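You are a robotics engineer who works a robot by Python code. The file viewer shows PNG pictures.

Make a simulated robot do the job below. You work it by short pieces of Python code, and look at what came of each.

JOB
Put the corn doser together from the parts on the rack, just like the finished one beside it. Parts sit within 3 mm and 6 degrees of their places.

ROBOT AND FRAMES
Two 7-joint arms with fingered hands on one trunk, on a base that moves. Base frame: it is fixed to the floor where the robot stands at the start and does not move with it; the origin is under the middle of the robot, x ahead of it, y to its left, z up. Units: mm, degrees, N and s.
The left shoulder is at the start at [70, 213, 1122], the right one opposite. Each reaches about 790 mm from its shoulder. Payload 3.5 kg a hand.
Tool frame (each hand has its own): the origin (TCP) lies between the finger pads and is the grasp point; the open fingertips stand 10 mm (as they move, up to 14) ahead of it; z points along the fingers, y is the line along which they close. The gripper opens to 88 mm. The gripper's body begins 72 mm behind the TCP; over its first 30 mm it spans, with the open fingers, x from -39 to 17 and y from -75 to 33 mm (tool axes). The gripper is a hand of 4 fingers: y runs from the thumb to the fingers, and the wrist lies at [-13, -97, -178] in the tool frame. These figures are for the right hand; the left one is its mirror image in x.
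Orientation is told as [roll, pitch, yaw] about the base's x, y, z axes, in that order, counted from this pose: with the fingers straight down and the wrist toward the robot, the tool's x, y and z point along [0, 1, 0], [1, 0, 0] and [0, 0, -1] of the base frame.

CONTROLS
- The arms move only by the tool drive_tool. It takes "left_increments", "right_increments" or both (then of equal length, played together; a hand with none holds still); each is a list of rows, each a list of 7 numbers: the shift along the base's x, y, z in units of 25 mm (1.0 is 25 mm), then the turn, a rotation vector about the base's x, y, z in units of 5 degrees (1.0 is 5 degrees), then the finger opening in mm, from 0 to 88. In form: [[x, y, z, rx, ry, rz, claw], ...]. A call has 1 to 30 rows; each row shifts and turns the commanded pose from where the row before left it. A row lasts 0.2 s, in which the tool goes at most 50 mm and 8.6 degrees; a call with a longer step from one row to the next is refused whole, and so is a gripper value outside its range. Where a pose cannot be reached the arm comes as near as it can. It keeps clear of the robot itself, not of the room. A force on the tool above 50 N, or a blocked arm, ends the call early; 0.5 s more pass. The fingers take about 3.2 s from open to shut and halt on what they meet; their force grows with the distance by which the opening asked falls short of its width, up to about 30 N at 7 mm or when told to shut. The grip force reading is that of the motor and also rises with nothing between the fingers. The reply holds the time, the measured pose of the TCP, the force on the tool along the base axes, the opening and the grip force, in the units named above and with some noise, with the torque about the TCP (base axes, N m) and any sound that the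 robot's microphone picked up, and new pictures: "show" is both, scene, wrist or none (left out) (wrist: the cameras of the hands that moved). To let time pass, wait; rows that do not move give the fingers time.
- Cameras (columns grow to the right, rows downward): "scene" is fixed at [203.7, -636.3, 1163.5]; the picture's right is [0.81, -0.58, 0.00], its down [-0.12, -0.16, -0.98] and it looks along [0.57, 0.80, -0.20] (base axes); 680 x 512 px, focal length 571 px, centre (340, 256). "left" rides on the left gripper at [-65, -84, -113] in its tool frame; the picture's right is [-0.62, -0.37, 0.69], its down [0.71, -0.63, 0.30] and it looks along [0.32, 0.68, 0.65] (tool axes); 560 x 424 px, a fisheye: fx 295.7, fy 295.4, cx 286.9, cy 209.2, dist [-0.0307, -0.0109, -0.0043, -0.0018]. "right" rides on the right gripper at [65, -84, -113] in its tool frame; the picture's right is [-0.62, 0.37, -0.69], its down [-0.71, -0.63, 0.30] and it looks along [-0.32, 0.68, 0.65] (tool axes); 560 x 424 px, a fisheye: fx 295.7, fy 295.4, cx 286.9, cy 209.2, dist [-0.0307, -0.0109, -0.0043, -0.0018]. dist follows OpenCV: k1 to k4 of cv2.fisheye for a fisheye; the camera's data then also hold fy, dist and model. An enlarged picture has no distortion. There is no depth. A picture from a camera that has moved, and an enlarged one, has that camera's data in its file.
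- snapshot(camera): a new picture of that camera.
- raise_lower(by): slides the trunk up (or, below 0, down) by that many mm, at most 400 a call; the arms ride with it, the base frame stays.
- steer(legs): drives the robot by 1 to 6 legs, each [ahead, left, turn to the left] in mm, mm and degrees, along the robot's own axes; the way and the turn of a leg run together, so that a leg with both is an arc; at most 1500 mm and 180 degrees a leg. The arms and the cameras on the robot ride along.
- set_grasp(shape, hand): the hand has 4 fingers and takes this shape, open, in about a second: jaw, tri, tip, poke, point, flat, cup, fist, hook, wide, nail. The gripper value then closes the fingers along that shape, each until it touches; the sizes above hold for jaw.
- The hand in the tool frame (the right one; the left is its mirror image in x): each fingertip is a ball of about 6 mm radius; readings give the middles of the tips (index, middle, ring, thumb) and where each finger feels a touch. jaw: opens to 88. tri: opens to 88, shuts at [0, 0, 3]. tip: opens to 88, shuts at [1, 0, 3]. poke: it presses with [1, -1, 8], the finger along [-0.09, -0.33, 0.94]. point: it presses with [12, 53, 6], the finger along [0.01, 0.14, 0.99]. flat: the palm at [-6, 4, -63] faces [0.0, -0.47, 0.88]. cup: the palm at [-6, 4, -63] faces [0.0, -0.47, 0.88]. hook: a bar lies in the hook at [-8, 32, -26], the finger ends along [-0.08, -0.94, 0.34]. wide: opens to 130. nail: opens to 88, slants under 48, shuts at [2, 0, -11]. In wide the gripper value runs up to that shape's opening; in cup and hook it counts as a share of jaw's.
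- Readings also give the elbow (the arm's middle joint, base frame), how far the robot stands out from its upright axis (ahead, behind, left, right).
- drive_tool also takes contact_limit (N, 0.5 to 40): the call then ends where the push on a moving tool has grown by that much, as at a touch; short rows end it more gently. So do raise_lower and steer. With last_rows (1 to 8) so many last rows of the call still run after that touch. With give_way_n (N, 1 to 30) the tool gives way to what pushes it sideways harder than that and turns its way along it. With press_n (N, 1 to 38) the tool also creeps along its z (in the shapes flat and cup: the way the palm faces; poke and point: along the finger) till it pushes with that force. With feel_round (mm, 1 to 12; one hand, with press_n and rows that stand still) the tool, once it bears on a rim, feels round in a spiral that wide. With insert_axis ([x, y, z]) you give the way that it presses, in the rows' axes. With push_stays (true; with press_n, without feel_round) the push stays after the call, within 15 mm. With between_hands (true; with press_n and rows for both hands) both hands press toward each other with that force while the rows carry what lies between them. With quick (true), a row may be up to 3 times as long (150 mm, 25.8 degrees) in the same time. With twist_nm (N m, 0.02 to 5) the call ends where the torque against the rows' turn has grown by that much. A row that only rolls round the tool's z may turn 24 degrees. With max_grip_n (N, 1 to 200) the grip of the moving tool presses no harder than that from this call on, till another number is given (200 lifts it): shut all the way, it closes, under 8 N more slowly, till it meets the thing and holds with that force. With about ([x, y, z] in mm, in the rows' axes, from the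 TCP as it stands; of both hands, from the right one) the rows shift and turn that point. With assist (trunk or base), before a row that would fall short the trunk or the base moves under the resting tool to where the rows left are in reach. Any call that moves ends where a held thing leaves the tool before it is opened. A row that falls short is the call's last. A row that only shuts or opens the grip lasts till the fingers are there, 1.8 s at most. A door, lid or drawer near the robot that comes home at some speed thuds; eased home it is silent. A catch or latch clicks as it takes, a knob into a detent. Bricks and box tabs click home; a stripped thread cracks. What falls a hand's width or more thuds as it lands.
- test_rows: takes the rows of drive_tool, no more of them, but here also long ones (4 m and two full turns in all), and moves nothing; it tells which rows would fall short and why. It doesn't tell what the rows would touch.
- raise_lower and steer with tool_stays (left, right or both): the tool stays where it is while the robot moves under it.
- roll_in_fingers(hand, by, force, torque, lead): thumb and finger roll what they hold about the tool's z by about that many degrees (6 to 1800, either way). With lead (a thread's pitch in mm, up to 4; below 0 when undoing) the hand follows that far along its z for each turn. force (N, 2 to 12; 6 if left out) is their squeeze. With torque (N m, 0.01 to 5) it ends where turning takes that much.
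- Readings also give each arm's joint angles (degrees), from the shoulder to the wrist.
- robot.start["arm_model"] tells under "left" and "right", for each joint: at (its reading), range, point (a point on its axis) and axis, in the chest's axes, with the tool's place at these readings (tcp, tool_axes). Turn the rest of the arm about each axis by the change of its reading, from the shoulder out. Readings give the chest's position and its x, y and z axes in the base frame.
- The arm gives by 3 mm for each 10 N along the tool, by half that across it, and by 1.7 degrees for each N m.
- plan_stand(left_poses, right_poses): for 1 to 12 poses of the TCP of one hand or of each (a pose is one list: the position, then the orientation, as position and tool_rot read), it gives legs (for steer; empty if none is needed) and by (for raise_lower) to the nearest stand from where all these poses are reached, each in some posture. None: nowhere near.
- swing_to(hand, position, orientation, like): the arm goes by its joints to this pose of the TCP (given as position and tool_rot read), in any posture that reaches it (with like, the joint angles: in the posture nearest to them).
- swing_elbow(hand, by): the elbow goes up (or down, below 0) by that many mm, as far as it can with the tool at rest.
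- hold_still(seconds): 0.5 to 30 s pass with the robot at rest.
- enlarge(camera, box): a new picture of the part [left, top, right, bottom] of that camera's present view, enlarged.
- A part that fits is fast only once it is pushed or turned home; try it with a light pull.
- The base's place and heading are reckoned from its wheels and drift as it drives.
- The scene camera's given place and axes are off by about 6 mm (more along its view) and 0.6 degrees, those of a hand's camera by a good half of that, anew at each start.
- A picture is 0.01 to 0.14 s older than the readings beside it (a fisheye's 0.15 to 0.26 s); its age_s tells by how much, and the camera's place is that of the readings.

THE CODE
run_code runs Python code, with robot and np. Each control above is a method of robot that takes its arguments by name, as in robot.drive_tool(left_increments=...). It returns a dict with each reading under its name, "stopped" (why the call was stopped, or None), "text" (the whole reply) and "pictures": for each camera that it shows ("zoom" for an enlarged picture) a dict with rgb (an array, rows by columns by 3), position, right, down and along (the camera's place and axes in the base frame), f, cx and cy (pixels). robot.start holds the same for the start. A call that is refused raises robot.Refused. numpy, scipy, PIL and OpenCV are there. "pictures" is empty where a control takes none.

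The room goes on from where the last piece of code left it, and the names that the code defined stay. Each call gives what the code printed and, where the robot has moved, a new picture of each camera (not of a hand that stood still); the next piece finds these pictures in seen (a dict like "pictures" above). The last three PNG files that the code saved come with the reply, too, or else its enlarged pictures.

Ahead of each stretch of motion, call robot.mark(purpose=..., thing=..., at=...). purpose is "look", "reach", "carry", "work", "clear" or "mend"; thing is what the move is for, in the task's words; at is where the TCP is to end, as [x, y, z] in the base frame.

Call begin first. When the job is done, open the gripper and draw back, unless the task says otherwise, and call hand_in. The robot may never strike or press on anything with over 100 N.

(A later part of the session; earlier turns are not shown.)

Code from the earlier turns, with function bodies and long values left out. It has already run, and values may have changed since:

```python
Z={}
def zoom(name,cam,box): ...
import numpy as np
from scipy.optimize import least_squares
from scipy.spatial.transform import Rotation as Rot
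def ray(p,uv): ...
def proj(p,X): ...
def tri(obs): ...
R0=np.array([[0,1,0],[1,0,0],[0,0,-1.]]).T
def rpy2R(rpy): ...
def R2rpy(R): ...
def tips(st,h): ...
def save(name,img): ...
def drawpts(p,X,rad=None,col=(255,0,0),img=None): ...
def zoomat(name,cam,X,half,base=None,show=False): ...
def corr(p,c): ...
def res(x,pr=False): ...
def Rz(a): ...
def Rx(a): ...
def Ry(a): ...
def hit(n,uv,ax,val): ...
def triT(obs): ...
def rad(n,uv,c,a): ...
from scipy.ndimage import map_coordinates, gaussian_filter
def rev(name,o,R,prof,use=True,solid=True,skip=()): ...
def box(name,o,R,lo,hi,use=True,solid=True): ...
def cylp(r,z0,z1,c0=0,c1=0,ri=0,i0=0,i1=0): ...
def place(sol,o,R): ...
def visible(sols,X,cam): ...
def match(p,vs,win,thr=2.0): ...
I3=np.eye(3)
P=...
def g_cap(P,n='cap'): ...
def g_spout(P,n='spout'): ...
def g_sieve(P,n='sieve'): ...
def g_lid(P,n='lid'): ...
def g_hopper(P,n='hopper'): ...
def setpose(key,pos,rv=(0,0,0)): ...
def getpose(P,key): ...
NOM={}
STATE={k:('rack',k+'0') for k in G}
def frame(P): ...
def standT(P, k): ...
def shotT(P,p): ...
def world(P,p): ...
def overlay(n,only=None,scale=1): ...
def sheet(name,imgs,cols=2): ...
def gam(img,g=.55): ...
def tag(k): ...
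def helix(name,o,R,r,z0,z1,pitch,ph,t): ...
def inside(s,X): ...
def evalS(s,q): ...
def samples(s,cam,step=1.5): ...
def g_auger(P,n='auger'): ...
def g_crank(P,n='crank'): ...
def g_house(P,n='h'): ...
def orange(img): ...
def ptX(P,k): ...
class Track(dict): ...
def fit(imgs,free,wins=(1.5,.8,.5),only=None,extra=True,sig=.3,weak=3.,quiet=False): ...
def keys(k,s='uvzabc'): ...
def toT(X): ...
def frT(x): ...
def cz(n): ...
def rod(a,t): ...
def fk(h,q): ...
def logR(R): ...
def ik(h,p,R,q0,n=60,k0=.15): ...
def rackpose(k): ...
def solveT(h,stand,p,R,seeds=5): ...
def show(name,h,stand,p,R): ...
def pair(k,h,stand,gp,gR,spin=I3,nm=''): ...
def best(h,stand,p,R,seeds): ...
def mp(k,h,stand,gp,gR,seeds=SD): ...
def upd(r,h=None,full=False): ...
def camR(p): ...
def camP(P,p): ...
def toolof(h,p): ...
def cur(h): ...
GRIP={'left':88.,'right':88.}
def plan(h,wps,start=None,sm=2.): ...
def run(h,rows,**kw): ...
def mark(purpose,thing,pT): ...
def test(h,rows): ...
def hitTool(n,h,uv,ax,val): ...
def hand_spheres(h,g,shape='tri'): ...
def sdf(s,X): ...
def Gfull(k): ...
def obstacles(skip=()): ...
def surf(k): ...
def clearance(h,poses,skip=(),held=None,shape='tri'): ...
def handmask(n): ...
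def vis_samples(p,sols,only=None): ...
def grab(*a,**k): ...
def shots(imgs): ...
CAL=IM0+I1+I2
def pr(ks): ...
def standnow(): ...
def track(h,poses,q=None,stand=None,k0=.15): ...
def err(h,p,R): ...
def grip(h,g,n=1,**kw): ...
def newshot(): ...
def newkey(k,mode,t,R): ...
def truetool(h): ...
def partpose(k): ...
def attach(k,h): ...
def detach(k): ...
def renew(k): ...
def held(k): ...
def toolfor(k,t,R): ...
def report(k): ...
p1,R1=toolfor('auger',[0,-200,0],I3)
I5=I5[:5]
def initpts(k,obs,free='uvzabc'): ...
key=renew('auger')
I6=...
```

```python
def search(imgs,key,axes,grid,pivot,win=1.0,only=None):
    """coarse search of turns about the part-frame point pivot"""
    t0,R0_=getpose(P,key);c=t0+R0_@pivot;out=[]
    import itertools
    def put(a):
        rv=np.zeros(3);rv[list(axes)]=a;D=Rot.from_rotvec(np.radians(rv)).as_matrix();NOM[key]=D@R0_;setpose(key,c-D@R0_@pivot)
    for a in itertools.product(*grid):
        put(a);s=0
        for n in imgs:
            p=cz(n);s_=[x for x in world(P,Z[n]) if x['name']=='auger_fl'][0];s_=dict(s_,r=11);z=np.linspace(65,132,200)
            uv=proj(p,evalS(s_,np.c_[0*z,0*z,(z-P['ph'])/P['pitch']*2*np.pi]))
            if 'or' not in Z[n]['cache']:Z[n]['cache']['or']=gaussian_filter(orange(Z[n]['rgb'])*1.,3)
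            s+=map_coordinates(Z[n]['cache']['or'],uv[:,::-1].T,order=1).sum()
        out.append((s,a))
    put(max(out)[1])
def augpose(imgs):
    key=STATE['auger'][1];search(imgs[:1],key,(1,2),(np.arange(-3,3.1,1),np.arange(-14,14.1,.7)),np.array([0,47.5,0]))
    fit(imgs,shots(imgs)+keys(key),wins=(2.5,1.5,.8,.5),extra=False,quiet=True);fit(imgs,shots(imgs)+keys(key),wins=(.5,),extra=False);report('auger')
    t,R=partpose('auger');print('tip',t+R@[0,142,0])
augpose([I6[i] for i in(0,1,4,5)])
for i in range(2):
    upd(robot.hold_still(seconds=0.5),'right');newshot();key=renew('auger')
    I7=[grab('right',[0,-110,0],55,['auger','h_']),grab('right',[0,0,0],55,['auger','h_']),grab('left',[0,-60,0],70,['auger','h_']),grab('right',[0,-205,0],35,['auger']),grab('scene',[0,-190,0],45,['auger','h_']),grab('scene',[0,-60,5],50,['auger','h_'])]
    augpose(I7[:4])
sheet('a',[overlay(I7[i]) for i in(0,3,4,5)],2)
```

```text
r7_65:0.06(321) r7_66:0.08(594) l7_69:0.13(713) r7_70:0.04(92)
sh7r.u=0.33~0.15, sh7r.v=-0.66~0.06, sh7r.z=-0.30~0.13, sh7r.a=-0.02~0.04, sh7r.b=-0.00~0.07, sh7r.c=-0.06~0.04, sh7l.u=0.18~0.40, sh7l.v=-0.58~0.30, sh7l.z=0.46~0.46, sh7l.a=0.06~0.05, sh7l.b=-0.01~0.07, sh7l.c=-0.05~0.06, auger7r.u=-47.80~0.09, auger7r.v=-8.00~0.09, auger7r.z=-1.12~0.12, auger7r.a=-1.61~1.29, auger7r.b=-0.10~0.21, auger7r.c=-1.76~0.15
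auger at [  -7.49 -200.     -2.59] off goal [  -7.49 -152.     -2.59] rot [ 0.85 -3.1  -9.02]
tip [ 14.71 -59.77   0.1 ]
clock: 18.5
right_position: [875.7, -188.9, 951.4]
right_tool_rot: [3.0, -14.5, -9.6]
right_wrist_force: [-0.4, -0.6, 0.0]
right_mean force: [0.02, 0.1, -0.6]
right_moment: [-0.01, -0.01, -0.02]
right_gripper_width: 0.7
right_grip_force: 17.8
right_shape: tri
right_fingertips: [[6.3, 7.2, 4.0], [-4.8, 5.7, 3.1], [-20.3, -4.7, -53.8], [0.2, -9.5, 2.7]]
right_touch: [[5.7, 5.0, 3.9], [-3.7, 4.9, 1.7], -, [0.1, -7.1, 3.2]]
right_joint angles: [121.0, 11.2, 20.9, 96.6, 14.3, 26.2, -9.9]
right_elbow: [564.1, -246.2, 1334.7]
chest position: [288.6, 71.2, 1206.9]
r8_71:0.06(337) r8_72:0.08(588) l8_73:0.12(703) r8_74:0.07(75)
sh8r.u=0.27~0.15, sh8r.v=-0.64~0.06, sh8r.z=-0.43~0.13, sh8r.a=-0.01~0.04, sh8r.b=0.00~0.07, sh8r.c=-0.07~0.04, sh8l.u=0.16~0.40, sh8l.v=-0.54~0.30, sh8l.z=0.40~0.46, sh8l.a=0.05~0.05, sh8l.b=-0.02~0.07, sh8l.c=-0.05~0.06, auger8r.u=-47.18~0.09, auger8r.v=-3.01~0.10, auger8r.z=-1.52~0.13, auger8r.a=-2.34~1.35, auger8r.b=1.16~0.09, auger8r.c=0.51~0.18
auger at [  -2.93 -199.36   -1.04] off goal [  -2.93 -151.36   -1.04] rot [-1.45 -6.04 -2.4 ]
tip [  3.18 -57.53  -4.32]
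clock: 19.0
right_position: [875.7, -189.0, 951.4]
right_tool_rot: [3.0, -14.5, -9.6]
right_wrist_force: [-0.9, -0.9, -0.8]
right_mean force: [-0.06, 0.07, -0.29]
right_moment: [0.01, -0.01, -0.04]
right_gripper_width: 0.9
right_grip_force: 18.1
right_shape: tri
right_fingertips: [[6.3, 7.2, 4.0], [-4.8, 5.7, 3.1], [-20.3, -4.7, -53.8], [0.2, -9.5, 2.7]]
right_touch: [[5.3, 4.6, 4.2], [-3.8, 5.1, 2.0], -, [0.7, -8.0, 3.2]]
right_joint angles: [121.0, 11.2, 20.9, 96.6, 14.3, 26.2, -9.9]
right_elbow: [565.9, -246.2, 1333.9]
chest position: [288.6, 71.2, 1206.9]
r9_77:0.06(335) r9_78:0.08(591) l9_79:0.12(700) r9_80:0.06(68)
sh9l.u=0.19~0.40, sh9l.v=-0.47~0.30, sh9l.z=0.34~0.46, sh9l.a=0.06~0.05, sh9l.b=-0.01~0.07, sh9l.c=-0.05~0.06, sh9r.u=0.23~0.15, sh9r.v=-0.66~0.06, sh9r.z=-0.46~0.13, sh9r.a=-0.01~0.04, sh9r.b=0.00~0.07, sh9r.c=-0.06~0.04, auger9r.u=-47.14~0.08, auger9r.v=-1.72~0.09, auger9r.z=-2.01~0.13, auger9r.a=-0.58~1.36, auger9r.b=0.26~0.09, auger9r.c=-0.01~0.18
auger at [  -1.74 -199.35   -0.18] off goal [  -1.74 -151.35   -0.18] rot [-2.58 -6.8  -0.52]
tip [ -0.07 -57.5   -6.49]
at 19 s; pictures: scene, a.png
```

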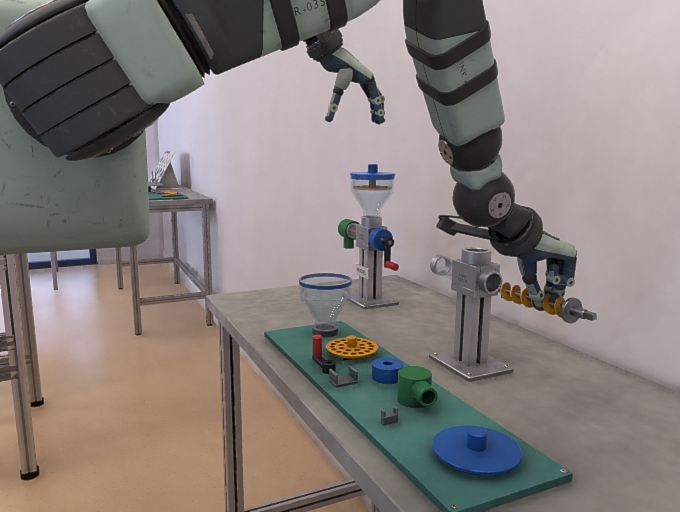

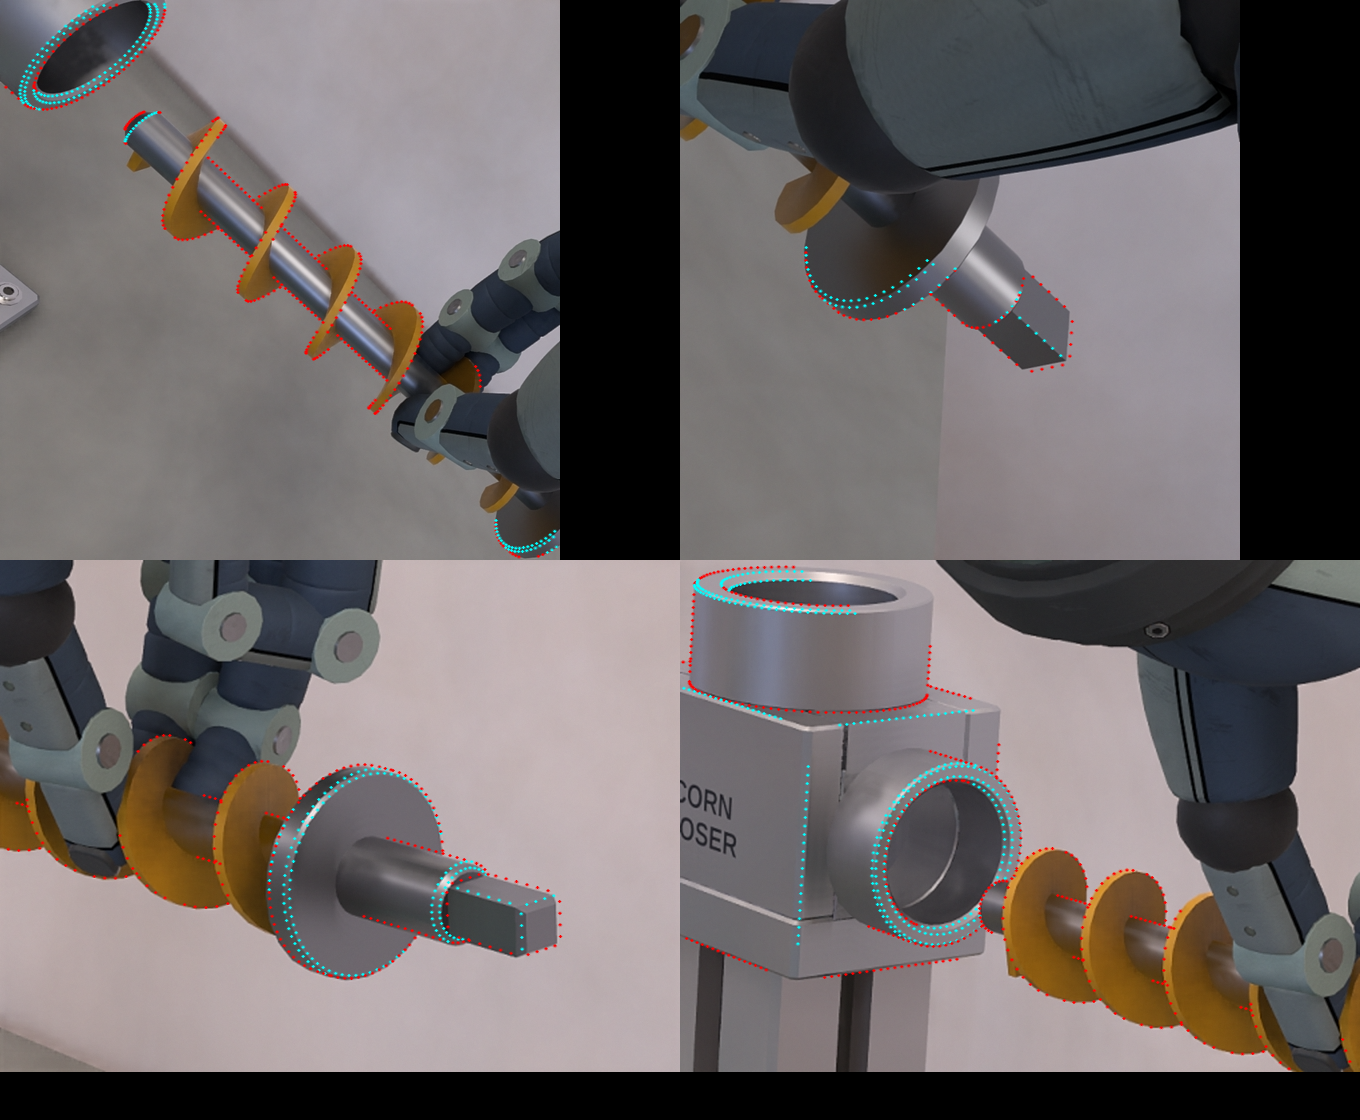

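```python
def moveto_part(k,h,targets,g=0,sm=1.5,still=0,**kw):
    """targets: (t,R,speed) of the held part; starts from the tool pose as seen"""
    p,R=truetool(h);wps=[toolfor(k,t,Rp)+(g,v,5) for t,Rp,v in targets]
    rows,poses=plan(h,wps,start=(p,R,GRIP[h]),sm=sm)
    if still:rows=np.vstack([rows]+[[0,0,0,0,0,0,g]]*still)
    return rows,poses
sv={k:P[k] for k in keys(key)}
fit(I7[4:],keys(key,'vzbc'),wins=(1.5,.8,.5),extra=False,weak=.7);report('auger');t,R=partpose('auger');print('scene tip',t+R@[0,142,0]);P.update(sv)
Rg=Rx(.9)@Ry(-3)
rows,poses=moveto_part('auger','right',[(np.array([0,-44.5,1.8])-Rg@[0,142,0],Rg,8)],still=1)
run('right',rows)
def lookauger():
    global I7,key
    newshot();key=renew('auger');t,R=partpose('auger')
    I7=[grab('right',t+[0,95,0],55,['auger','h_']),grab('right',[0,-15,0],45,['auger','h_']),grab('left',[0,-60,0],70,['auger','h_']),grab('right',t+[0,-5,0],35,['auger']),grab('scene',t+[0,10,0],45,['auger','h_']),grab('scene',[0,-60,5],50,['auger','h_'])]
    augpose(I7[:4]);sheet('a',[overlay(I7[i]) for i in(0,2,4,5)],2)
lookauger()
```

```text
s9_81:0.04(215) s9_82:0.05(464)
auger9r.v=-2.14~0.08, auger9r.z=-1.89~0.06, auger9r.b=0.34~0.05, auger9r.c=0.20~0.05
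auger at [  -2.12 -199.34   -0.4 ] off goal [  -2.12 -151.34   -0.4 ] rot [-2.46 -6.78 -0.71]
scene tip [ -0.01 -57.48  -6.38]
clock: 20.5
right_position: [880.0, -176.3, 955.1]
right_tool_rot: [6.4, -10.6, -9.9]
right_wrist_force: [-0.3, 0.5, -0.1]
right_moment: [0.02, 0.01, -0.02]
right_gripper_width: 1.9
right_grip_force: 17.7
right_shape: tri
right_fingertips: [[7.3, 8.2, 3.8], [-10.4, 6.1, 3.3], [-20.3, -4.7, -53.8], [0.2, -9.2, 2.9]]
right_touch: [[7.7, 4.7, 4.5], [-10.4, 2.9, 2.8], -, [-0.1, -6.1, 2.7]]
right_joint angles: [121.1, 11.6, 22.4, 94.0, 13.8, 19.3, -9.1]
right_elbow: [566.7, -243.1, 1335.8]
right joints allow a turn about the tool's z of: [90.0, -110.0]
chest position: [288.7, 71.2, 1206.9]
r10_83:0.06(393) r10_84:0.09(661) l10_85:0.12(649) r10_86:0.07(75)
sh10l.u=0.16~0.40, sh10l.v=-0.55~0.31, sh10l.z=0.29~0.46, sh10l.a=0.05~0.06, sh10l.b=-0.01~0.07, sh10l.c=-0.04~0.06, sh10r.u=-0.13~0.14, sh10r.v=-0.84~0.06, sh10r.z=-0.03~0.13, sh10r.a=-0.04~0.04, sh10r.b=-0.01~0.07, sh10r.c=-0.03~0.04, auger10r.u=-47.69~0.10, auger10r.v=-3.01~0.10, auger10r.z=-0.29~0.14, auger10r.a=1.05~1.61, auger10r.b=1.10~0.09, auger10r.c=-1.45~0.17
auger at [  -1.51 -186.37   -1.37] off goal [  -1.51 -138.37   -1.37] rot [ 2.96 -1.57 -1.8 ]
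tip [  2.86 -44.63   6.01]
at 20 s; pictures: scene, right, a.png
```

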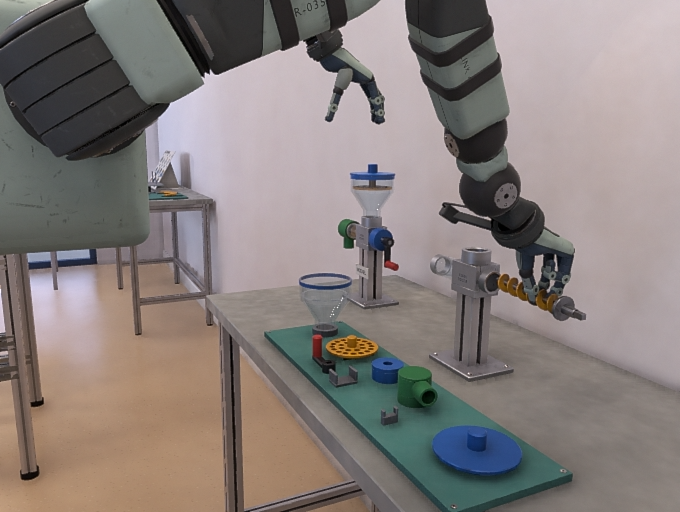

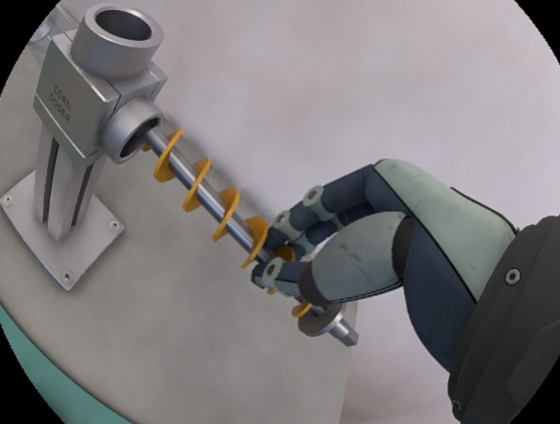

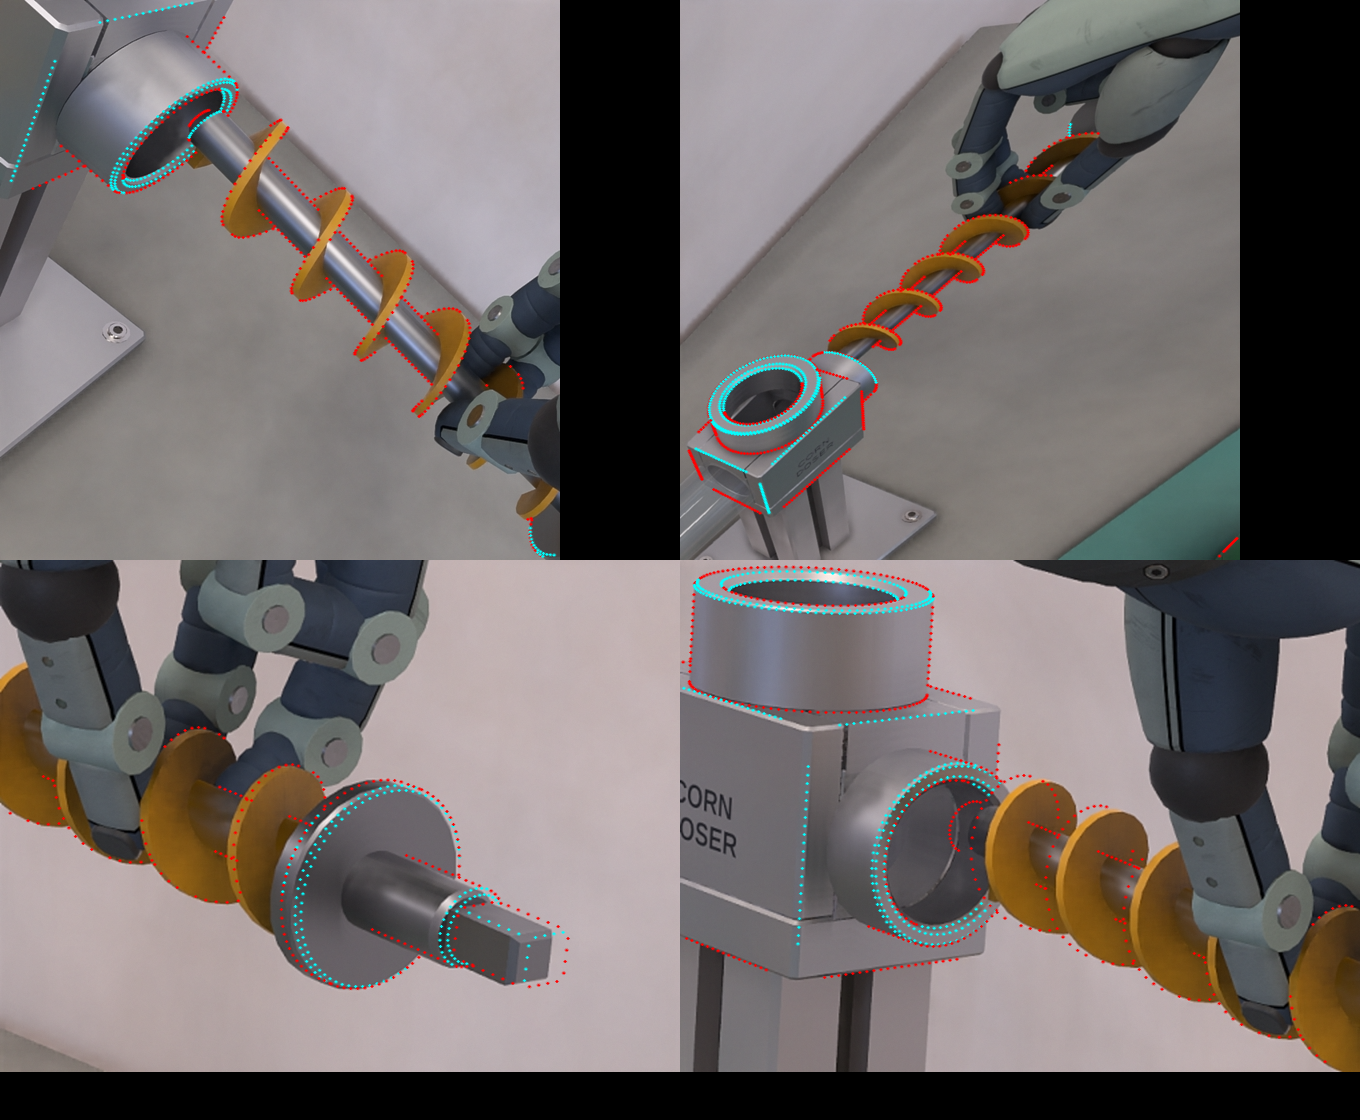

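```python
Ra_=Rx(1.5)@Rz(.6);Rb_=Rx(1.)@Rz(.4)
piv=np.array([0,47.5,0])
rows,poses=moveto_part('auger','right',[(np.array([-.3,-138,.4])-Ra_@piv,Ra_,4),(np.array([-.3,-108,0])-Rb_@piv,Rb_,5)],sm=1)
print(rows.round(2))
run('right',rows,contact_limit=6)
lookauger()
```

```text
[[ 0.    0.04 -0.02 -0.15  0.22  0.3   0.  ]
 [ 0.03  0.16 -0.01 -0.1   0.13  0.18  0.  ]
 [ 0.03  0.19 -0.   -0.02  0.   -0.01  0.  ]
 [ 0.03  0.19 -0.   -0.02  0.   -0.01  0.  ]
 [ 0.03  0.19 -0.   -0.02  0.   -0.01  0.  ]
 [ 0.03  0.19 -0.   -0.02  0.   -0.01  0.  ]
 [ 0.03  0.19 -0.   -0.02  0.   -0.01  0.  ]
 [ 0.02  0.09 -0.   -0.01  0.   -0.    0.  ]]
clock: 22.4
right_position: [881.5, -158.6, 955.3]
right_tool_rot: [4.6, -9.3, -7.4]
right_wrist_force: [0.2, -0.2, -0.7]
right_moment: [-0.02, -0.04, 0.0]
right_gripper_width: 2.3
right_grip_force: 18.2
right_shape: tri
right_fingertips: [[7.3, 8.2, 3.8], [-9.2, 7.6, 2.6], [-20.3, -4.7, -53.8], [0.2, -9.2, 2.9]]
right_touch: [[8.4, 5.5, 4.3], [-9.0, 4.7, 3.9], -, [-1.5, -5.9, 3.7]]
right_joint angles: [121.1, 9.0, 23.1, 92.7, 15.0, 16.8, -9.3]
right_elbow: [568.3, -231.3, 1336.6]
right joints allow a turn about the tool's z of: [80.0, -110.0]
chest position: [288.4, 71.4, 1206.9]
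stopped in row 7 (right hand): the force on the tool changed by as much as was asked; the commanded pose now lies on the row's line, as far along as the tool got
r11_89:0.06(302) r11_90:0.19(309) l11_91:0.12(585) r11_92:0.04(44)
sh11l.u=0.12~0.41, sh11l.v=-0.85~0.34, sh11l.z=-0.15~0.47, sh11l.a=-0.02~0.06, sh11l.b=-0.01~0.07, sh11l.c=0.01~0.06, sh11r.u=1.30~0.17, sh11r.v=-0.09~0.08, sh11r.z=0.36~0.17, sh11r.a=0.01~0.06, sh11r.b=-0.03~0.08, sh11r.c=-0.09~0.06, auger11r.u=-47.40~0.13, auger11r.v=1.07~0.13, auger11r.z=-0.77~0.18, auger11r.a=-0.17~2.03, auger11r.b=1.49~0.14, auger11r.c=-1.47~0.22
auger at [   2.59 -169.46    1.87] off goal [   2.59 -121.46    1.87] rot [ 0.14 -0.85  4.36]
tip [ -8.21 -27.87   2.15]
at 22 s; pictures: scene, right, a.png
```

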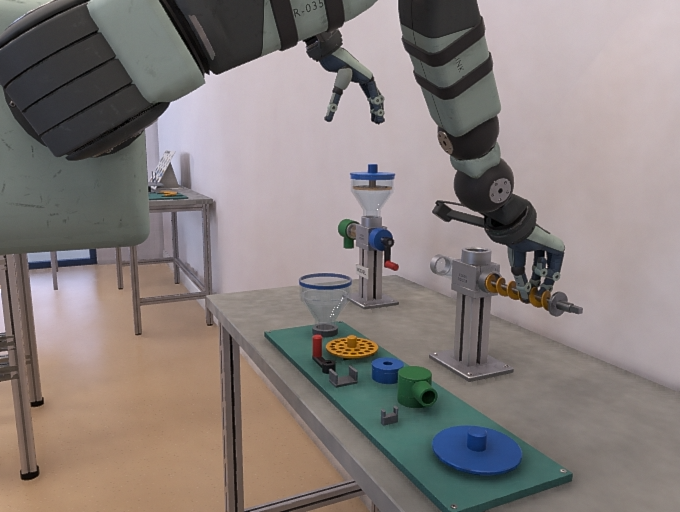

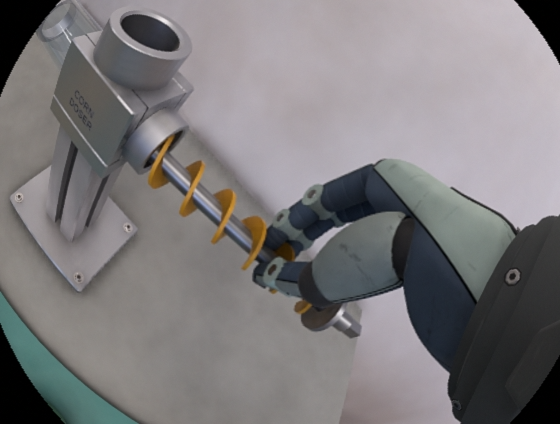

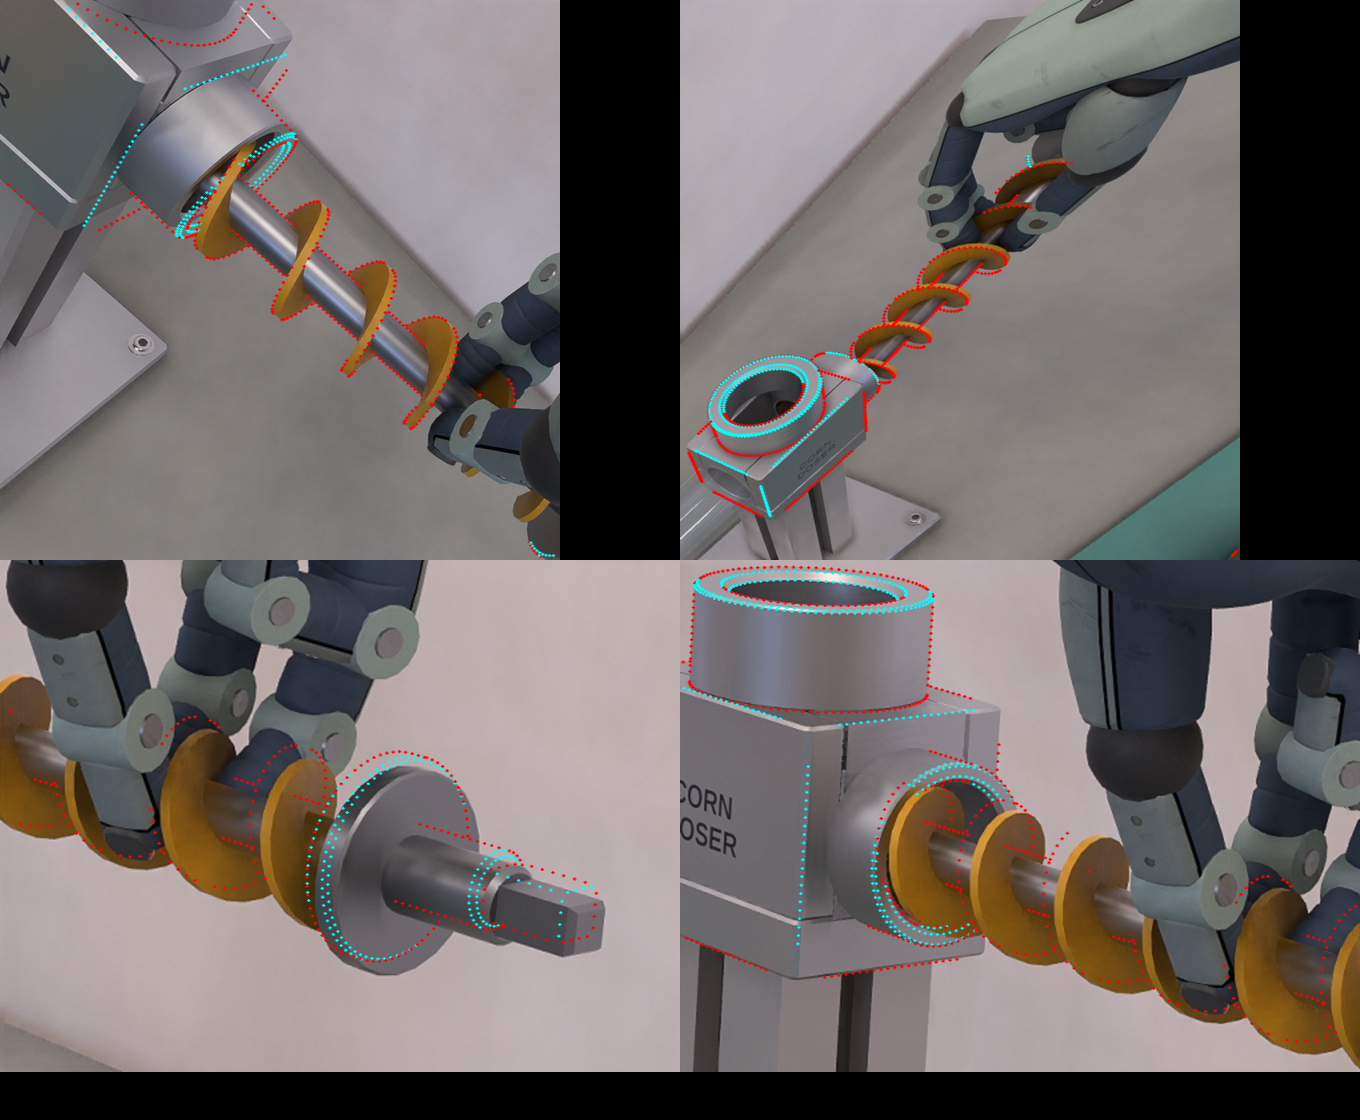

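```python
for k in shots(I7[:1]):P[k]=0.
initpts('auger',[(I7[4],(588,929-560),[0,-33.7,0]),(I7[5],(940-680,850-560),[0,122,0])],'vzbc')
fit(I7[4:],keys(key),wins=(2,1.5,.8,.5),extra=False,weak=1.);report('auger');t,R=partpose('auger');print('scene tip',t+R@[0,142,0],'grasp',t+R@piv)
sheet('a',[overlay(I7[i]) for i in(4,5)],2)
```

```text
[-0.1 -0.  -0.  -0. ]
s11_93:0.08(225) s11_94:0.05(560)
auger11r.u=-48.21~0.51, auger11r.v=3.62~0.57, auger11r.z=1.71~0.36, auger11r.a=0.12~0.85, auger11r.b=1.57~0.06, auger11r.c=-0.93~0.10
auger at [   4.32 -170.07   -0.56] off goal [   4.32 -122.07   -0.56] rot [ 0.28 -0.48  3.96]
scene tip [ -5.48 -28.41   0.1 ] grasp [   1.04 -122.69   -0.34]
at 22 s; pictures: a.png
```

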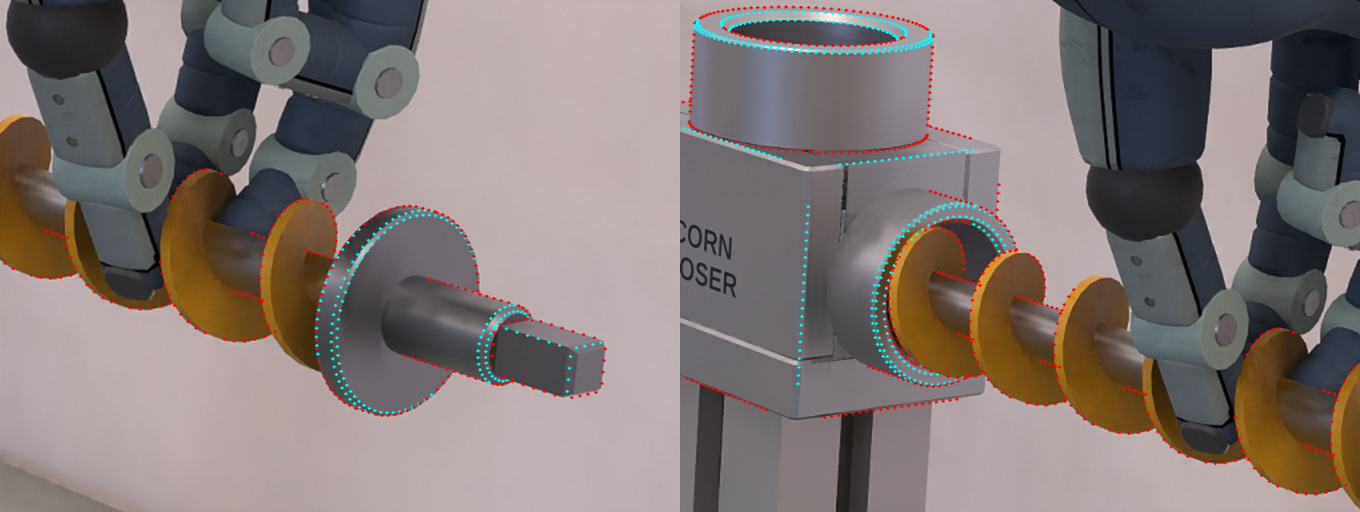

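```python
Rb_=Rz(-.2)
rows,poses=moveto_part('auger','right',[(np.array([.1,-122.5,-.3])-Rb_@piv,Rb_,.8),(np.array([0,-112,-.3])-Rb_@piv,Rb_,3.5),(np.array([0,-62,-.3])-piv,I3,5)],sm=1)
clearance('right',poses[-4:],held=held('auger'))
run('right',rows,contact_limit=8)
def looks(k,views,fitit=True,free='uvzabc',wins=(2,1.5,.8,.5),weak=3.,cols=2):
    global IV
    newshot();key=renew(k);IV=[grab(*v) for v in views]
    if fitit:fit(IV,shots(IV)+keys(key,free),wins=wins,extra=False,weak=weak)
    report(k);sheet('a',[overlay(n) for n in IV[:4]],cols)
newshot();t,R=partpose('auger');AH=['auger','h_']
looks('auger',[('scene',t+[0,10,0],50,AH),('left',[0,-20,0],70,AH)])
```

```text
16:h_stub/-21:h_blk 12:h_stub/-21:h_blk 7:h_stub/-21:h_blk 5:h_stub/-21:h_blk
clock: 26.1
right_position: [892.3, -100.8, 954.0]
right_tool_rot: [4.0, -9.0, -11.0]
right_wrist_force: [0.8, 0.3, -0.7]
right_moment: [-0.01, -0.04, 0.03]
right_gripper_width: 2.0
right_grip_force: 17.9
right_shape: tri
right_fingertips: [[7.3, 8.2, 3.8], [-9.2, 7.6, 2.6], [-20.3, -4.7, -53.8], [-1.6, -9.3, 3.0]]
right_touch: [[7.1, 3.7, 4.2], [-8.8, 3.9, 2.2], -, [-0.9, -4.8, 2.2]]
right_joint angles: [119.1, -0.5, 29.1, 88.0, 26.0, 15.4, 1.7]
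right_elbow: [582.0, -181.6, 1328.3]
right joints allow a turn about the tool's z of: [60.0, -110.0]
chest position: [288.8, 71.6, 1206.9]
s13_95:0.10(224) l13_96:0.11(572)
sh13l.u=0.21~0.39, sh13l.v=-0.34~0.31, sh13l.z=-0.07~0.38, sh13l.a=0.00~0.06, sh13l.b=0.00~0.07, sh13l.c=0.02~0.06, auger13r.u=-47.62~0.24, auger13r.v=3.11~0.22, auger13r.z=2.38~0.15, auger13r.a=0.87~1.89, auger13r.b=2.18~0.19, auger13r.c=-1.19~0.27
auger at [   0.69 -110.03   -2.02] off goal [  0.69 -62.03  -2.02] rot [1.75 0.79 1.96]
at 26 s; pictures: scene, right, a.png
```

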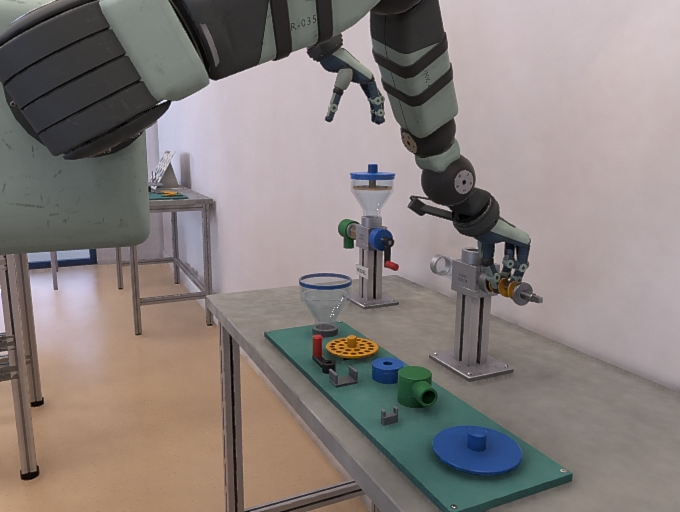

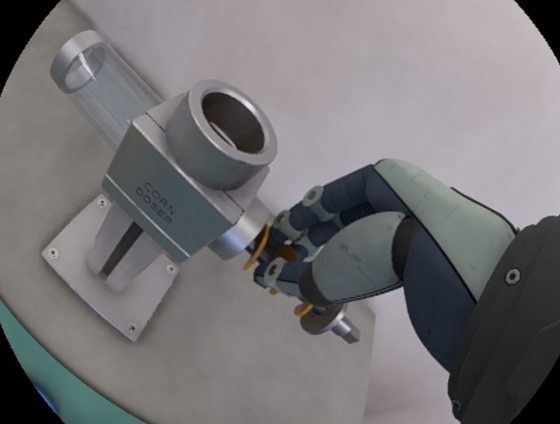

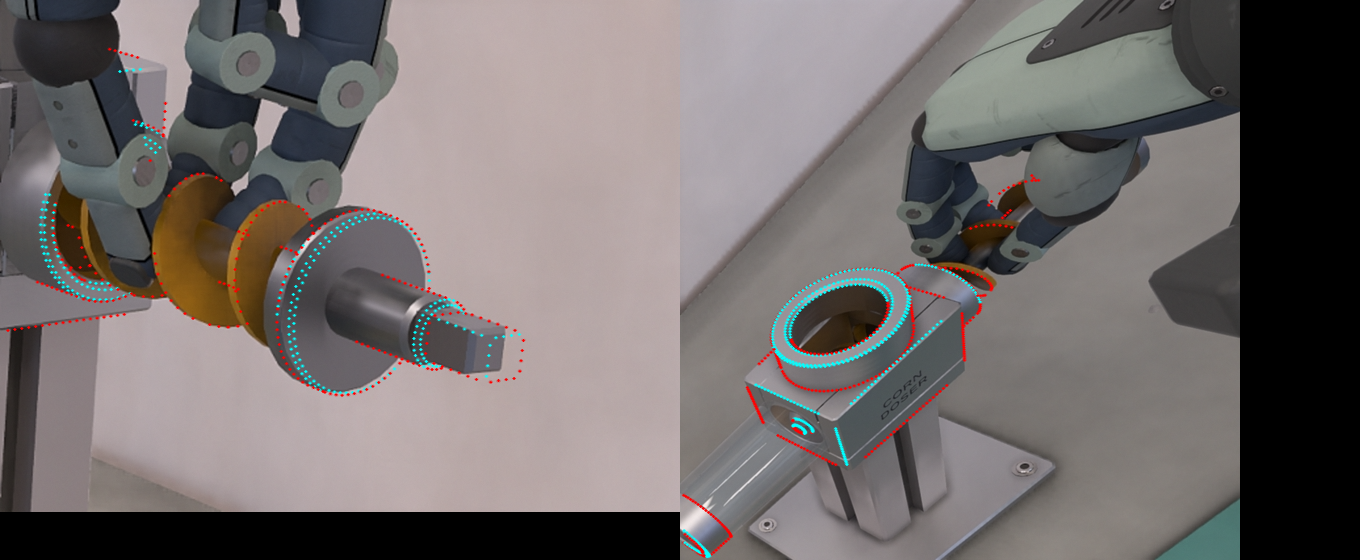

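```python
p,R=cur('right');print(p)
Rs=Ry(-6)@R0
pS=np.array([0,-107-14.5,-4.5])-Rs@[0,0,2.5]
mark('reach','auger shaft',pS)
rows,poses=plan('right',[(p+[0,3,0],None,0,4),(None,None,44,10),(pS+[0,2,1.5],Rs,44,18),(pS,Rs,30,10)],sm=1.5)
run('right',np.vstack([rows,[0,0,0,0,0,0,30]]))
newshot();newkey('auger','house',np.array([0,-107,-3.5]),Rx(2.2))
looks('auger',[('scene',[0,-105,0],50,AH),('left',[0,-50,0],80,AH),('right',[0,-80,0],50,AH),('right',[0,-10,0],45,AH)])
```

```text
[ -2.58 -62.65   3.2 ]
clock: 31.6
right_position: [885.0, -157.8, 947.1]
right_tool_rot: [0.2, -5.9, -10.1]
right_wrist_force: [-0.8, -0.3, 0.2]
right_moment: [0.01, 0.02, 0.0]
right_gripper_width: 30.0
right_grip_force: 0.0
right_shape: tri
right_fingertips: [[6.9, 21.2, 3.5], [-6.3, 20.9, 2.8], [-21.9, -5.8, -46.6], [-0.2, -21.2, 2.1]]
right_joint angles: [120.0, 3.9, 24.1, 88.1, 22.7, 11.3, -4.8]
right_elbow: [578.9, -207.3, 1334.3]
right joints allow a turn about the tool's z of: [70.0, -100.0]
chest position: [288.6, 71.4, 1206.9]
s15_97:0.05(326) l15_98:0.24(686) r15_99:0.05(355) r15_100:0.08(649)
sh15r.u=-0.50~0.13, sh15r.v=0.17~0.04, sh15r.z=0.65~0.11, sh15r.a=0.00~0.04, sh15r.b=-0.01~0.07, sh15r.c=0.06~0.04, sh15l.u=0.27~0.44, sh15l.v=-0.16~0.37, sh15l.z=0.04~0.52, sh15l.a=0.02~0.06, sh15l.b=-0.02~0.07, sh15l.c=-0.02~0.06, auger15h.u=-0.97~0.10, auger15h.v=-108.55~0.08, auger15h.z=-2.79~0.06, auger15h.a=-0.58~0.08, auger15h.b=4.71~1.11, auger15h.c=-0.36~0.12
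auger at [  -0.97 -108.55   -2.79] off goal [ -0.97 -60.55  -2.79] rot [ 1.62  4.7  -0.45]
at 32 s; pictures: scene, right, a.png
```

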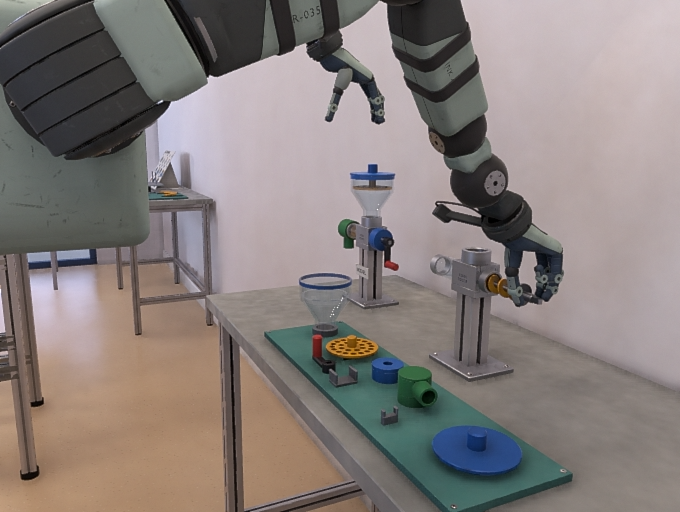

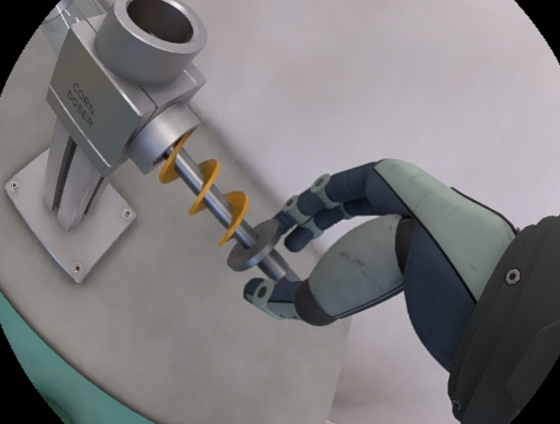

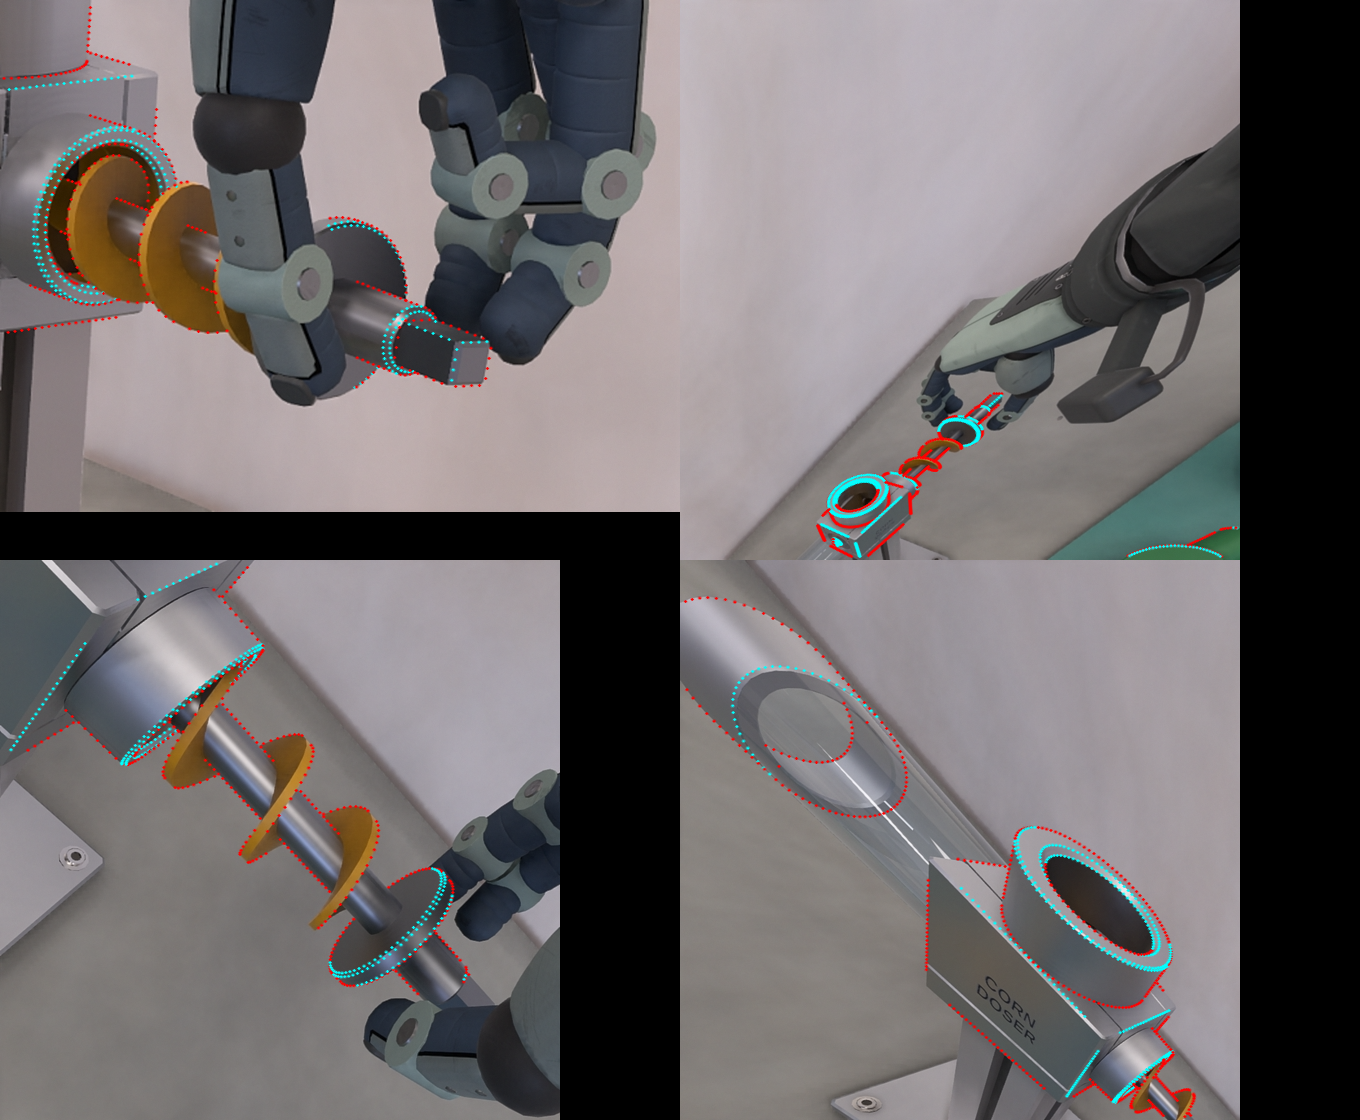

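```python
CAL+=[IV[2],IV[3]]
for n in IV[2:]:Z[n]['only']=['h_']
t,R=partpose('auger');p,Rt=truetool('right');pS=t+R@[0,-15.5,0]-Rt@[0,0,2.8];print(p,pS)
rows,poses=plan('right',[(pS,None,26,4)],start=(p,Rt,30),sm=1)
run('right',np.vstack([rows,[0,0,0,0,0,0,9]]),max_grip_n=10)
looks('auger',[('scene',[0,-105,0],50,AH),('right',[0,-80,0],50,AH),('right',[0,-10,0],45,AH)])
attach('auger','right')
rows,poses=moveto_part('auger','right',[([0,-102,-1],I3,4),([0,-53,-.8],I3,5),([0,-46.5,-.7],I3,2)],g=9,sm=1)
mark('work','auger',poses[-1][0])
run('right',rows,contact_limit=7)
newshot();detach('auger')
looks('auger',[('scene',[0,-55,0],45,AH),('right',[0,-50,0],35,AH),('right',[0,55,0],45,AH),('left',[0,50,0],55,AH)])
```

```text
[   1.28 -120.93   -2.06] [  -1.4  -124.05   -0.44]
clock: 33.7
right_position: [881.7, -160.5, 949.5]
right_tool_rot: [0.2, -5.9, -10.1]
right_wrist_force: [-0.5, -1.0, -0.3]
right_moment: [0.0, 0.01, -0.02]
right_gripper_width: 12.4
right_grip_force: 10.1
right_shape: tri
right_fingertips: [[7.0, 10.5, 3.6], [-7.1, 10.2, 2.2], [-21.5, -6.2, -50.2], [0.5, -10.0, 2.4]]
right_touch: [[7.0, 6.8, 2.7], [-6.7, 5.5, 1.2], -, [-0.1, -5.4, 1.8]]
right_joint angles: [120.7, 4.4, 23.9, 89.4, 22.6, 11.7, -4.8]
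right_elbow: [575.2, -208.2, 1338.9]
right joints allow a turn about the tool's z of: [70.0, -110.0]
chest position: [288.6, 71.4, 1206.9]
s16_101:0.05(331) r16_102:0.08(363) r16_103:0.09(654)
sh16r.u=0.14~0.15, sh16r.v=-0.12~0.04, sh16r.z=-0.02~0.12, sh16r.a=0.03~0.04, sh16r.b=-0.01~0.07, sh16r.c=-0.06~0.04, auger16h.u=-0.43~0.11, auger16h.v=-108.51~0.09, auger16h.z=-2.21~0.07, auger16h.a=-0.41~0.08, auger16h.b=2.56~1.23, auger16h.c=0.46~0.13
auger at [  -0.43 -108.51   -2.21] off goal [ -0.43 -60.51  -2.21] rot [ 1.18  7.26 -0.04]
clock: 37.4
right_position: [892.5, -100.5, 953.0]
right_tool_rot: [-0.9, -13.2, -10.1]
right_wrist_force: [1.2, -2.9, 0.5]
right_moment: [0.02, -0.03, -0.02]
right_gripper_width: 10.6
right_grip_force: 4.0
right_shape: tri
right_fingertips: [[7.0, 10.5, 3.6], [-6.7, 10.3, 3.8], [-21.2, -5.3, -51.7], [0.1, -11.2, 2.1]]
right_touch: [[6.2, 6.9, 3.7], [-3.9, 6.2, 2.8], -, [0.4, -6.1, 3.0]]
right_joint angles: [118.9, -4.5, 28.7, 88.8, 30.8, 20.4, 3.7]
right_elbow: [586.7, -164.1, 1326.8]
right joints allow a turn about the tool's z of: [60.0, -120.0]
chest position: [288.7, 71.0, 1206.9]
s18_104:0.09(228) r18_105:0.06(161) r18_106:0.09(424) l18_107:0.07(631)
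sh18r.u=-0.25~0.12, sh18r.v=0.01~0.05, sh18r.z=-0.50~0.10, sh18r.a=-0.05~0.05, sh18r.b=0.01~0.07, sh18r.c=0.03~0.06, sh18l.u=0.06~0.36, sh18l.v=0.51~0.31, sh18l.z=0.68~0.35, sh18l.a=0.04~0.06, sh18l.b=-0.05~0.07, sh18l.c=-0.02~0.06, auger18h.u=-0.62~0.12, auger18h.v=-47.97~0.08, auger18h.z=-0.57~0.07, auger18h.a=-0.21~0.07, auger18h.b=0.00~1.38, auger18h.c=0.05~0.08
auger at [ -0.62 -47.97  -0.57] off goal [-0.62  0.03 -0.57] rot [-0.07 -0.03 -0.12]
at 37 s; pictures: scene, right, a.png
```

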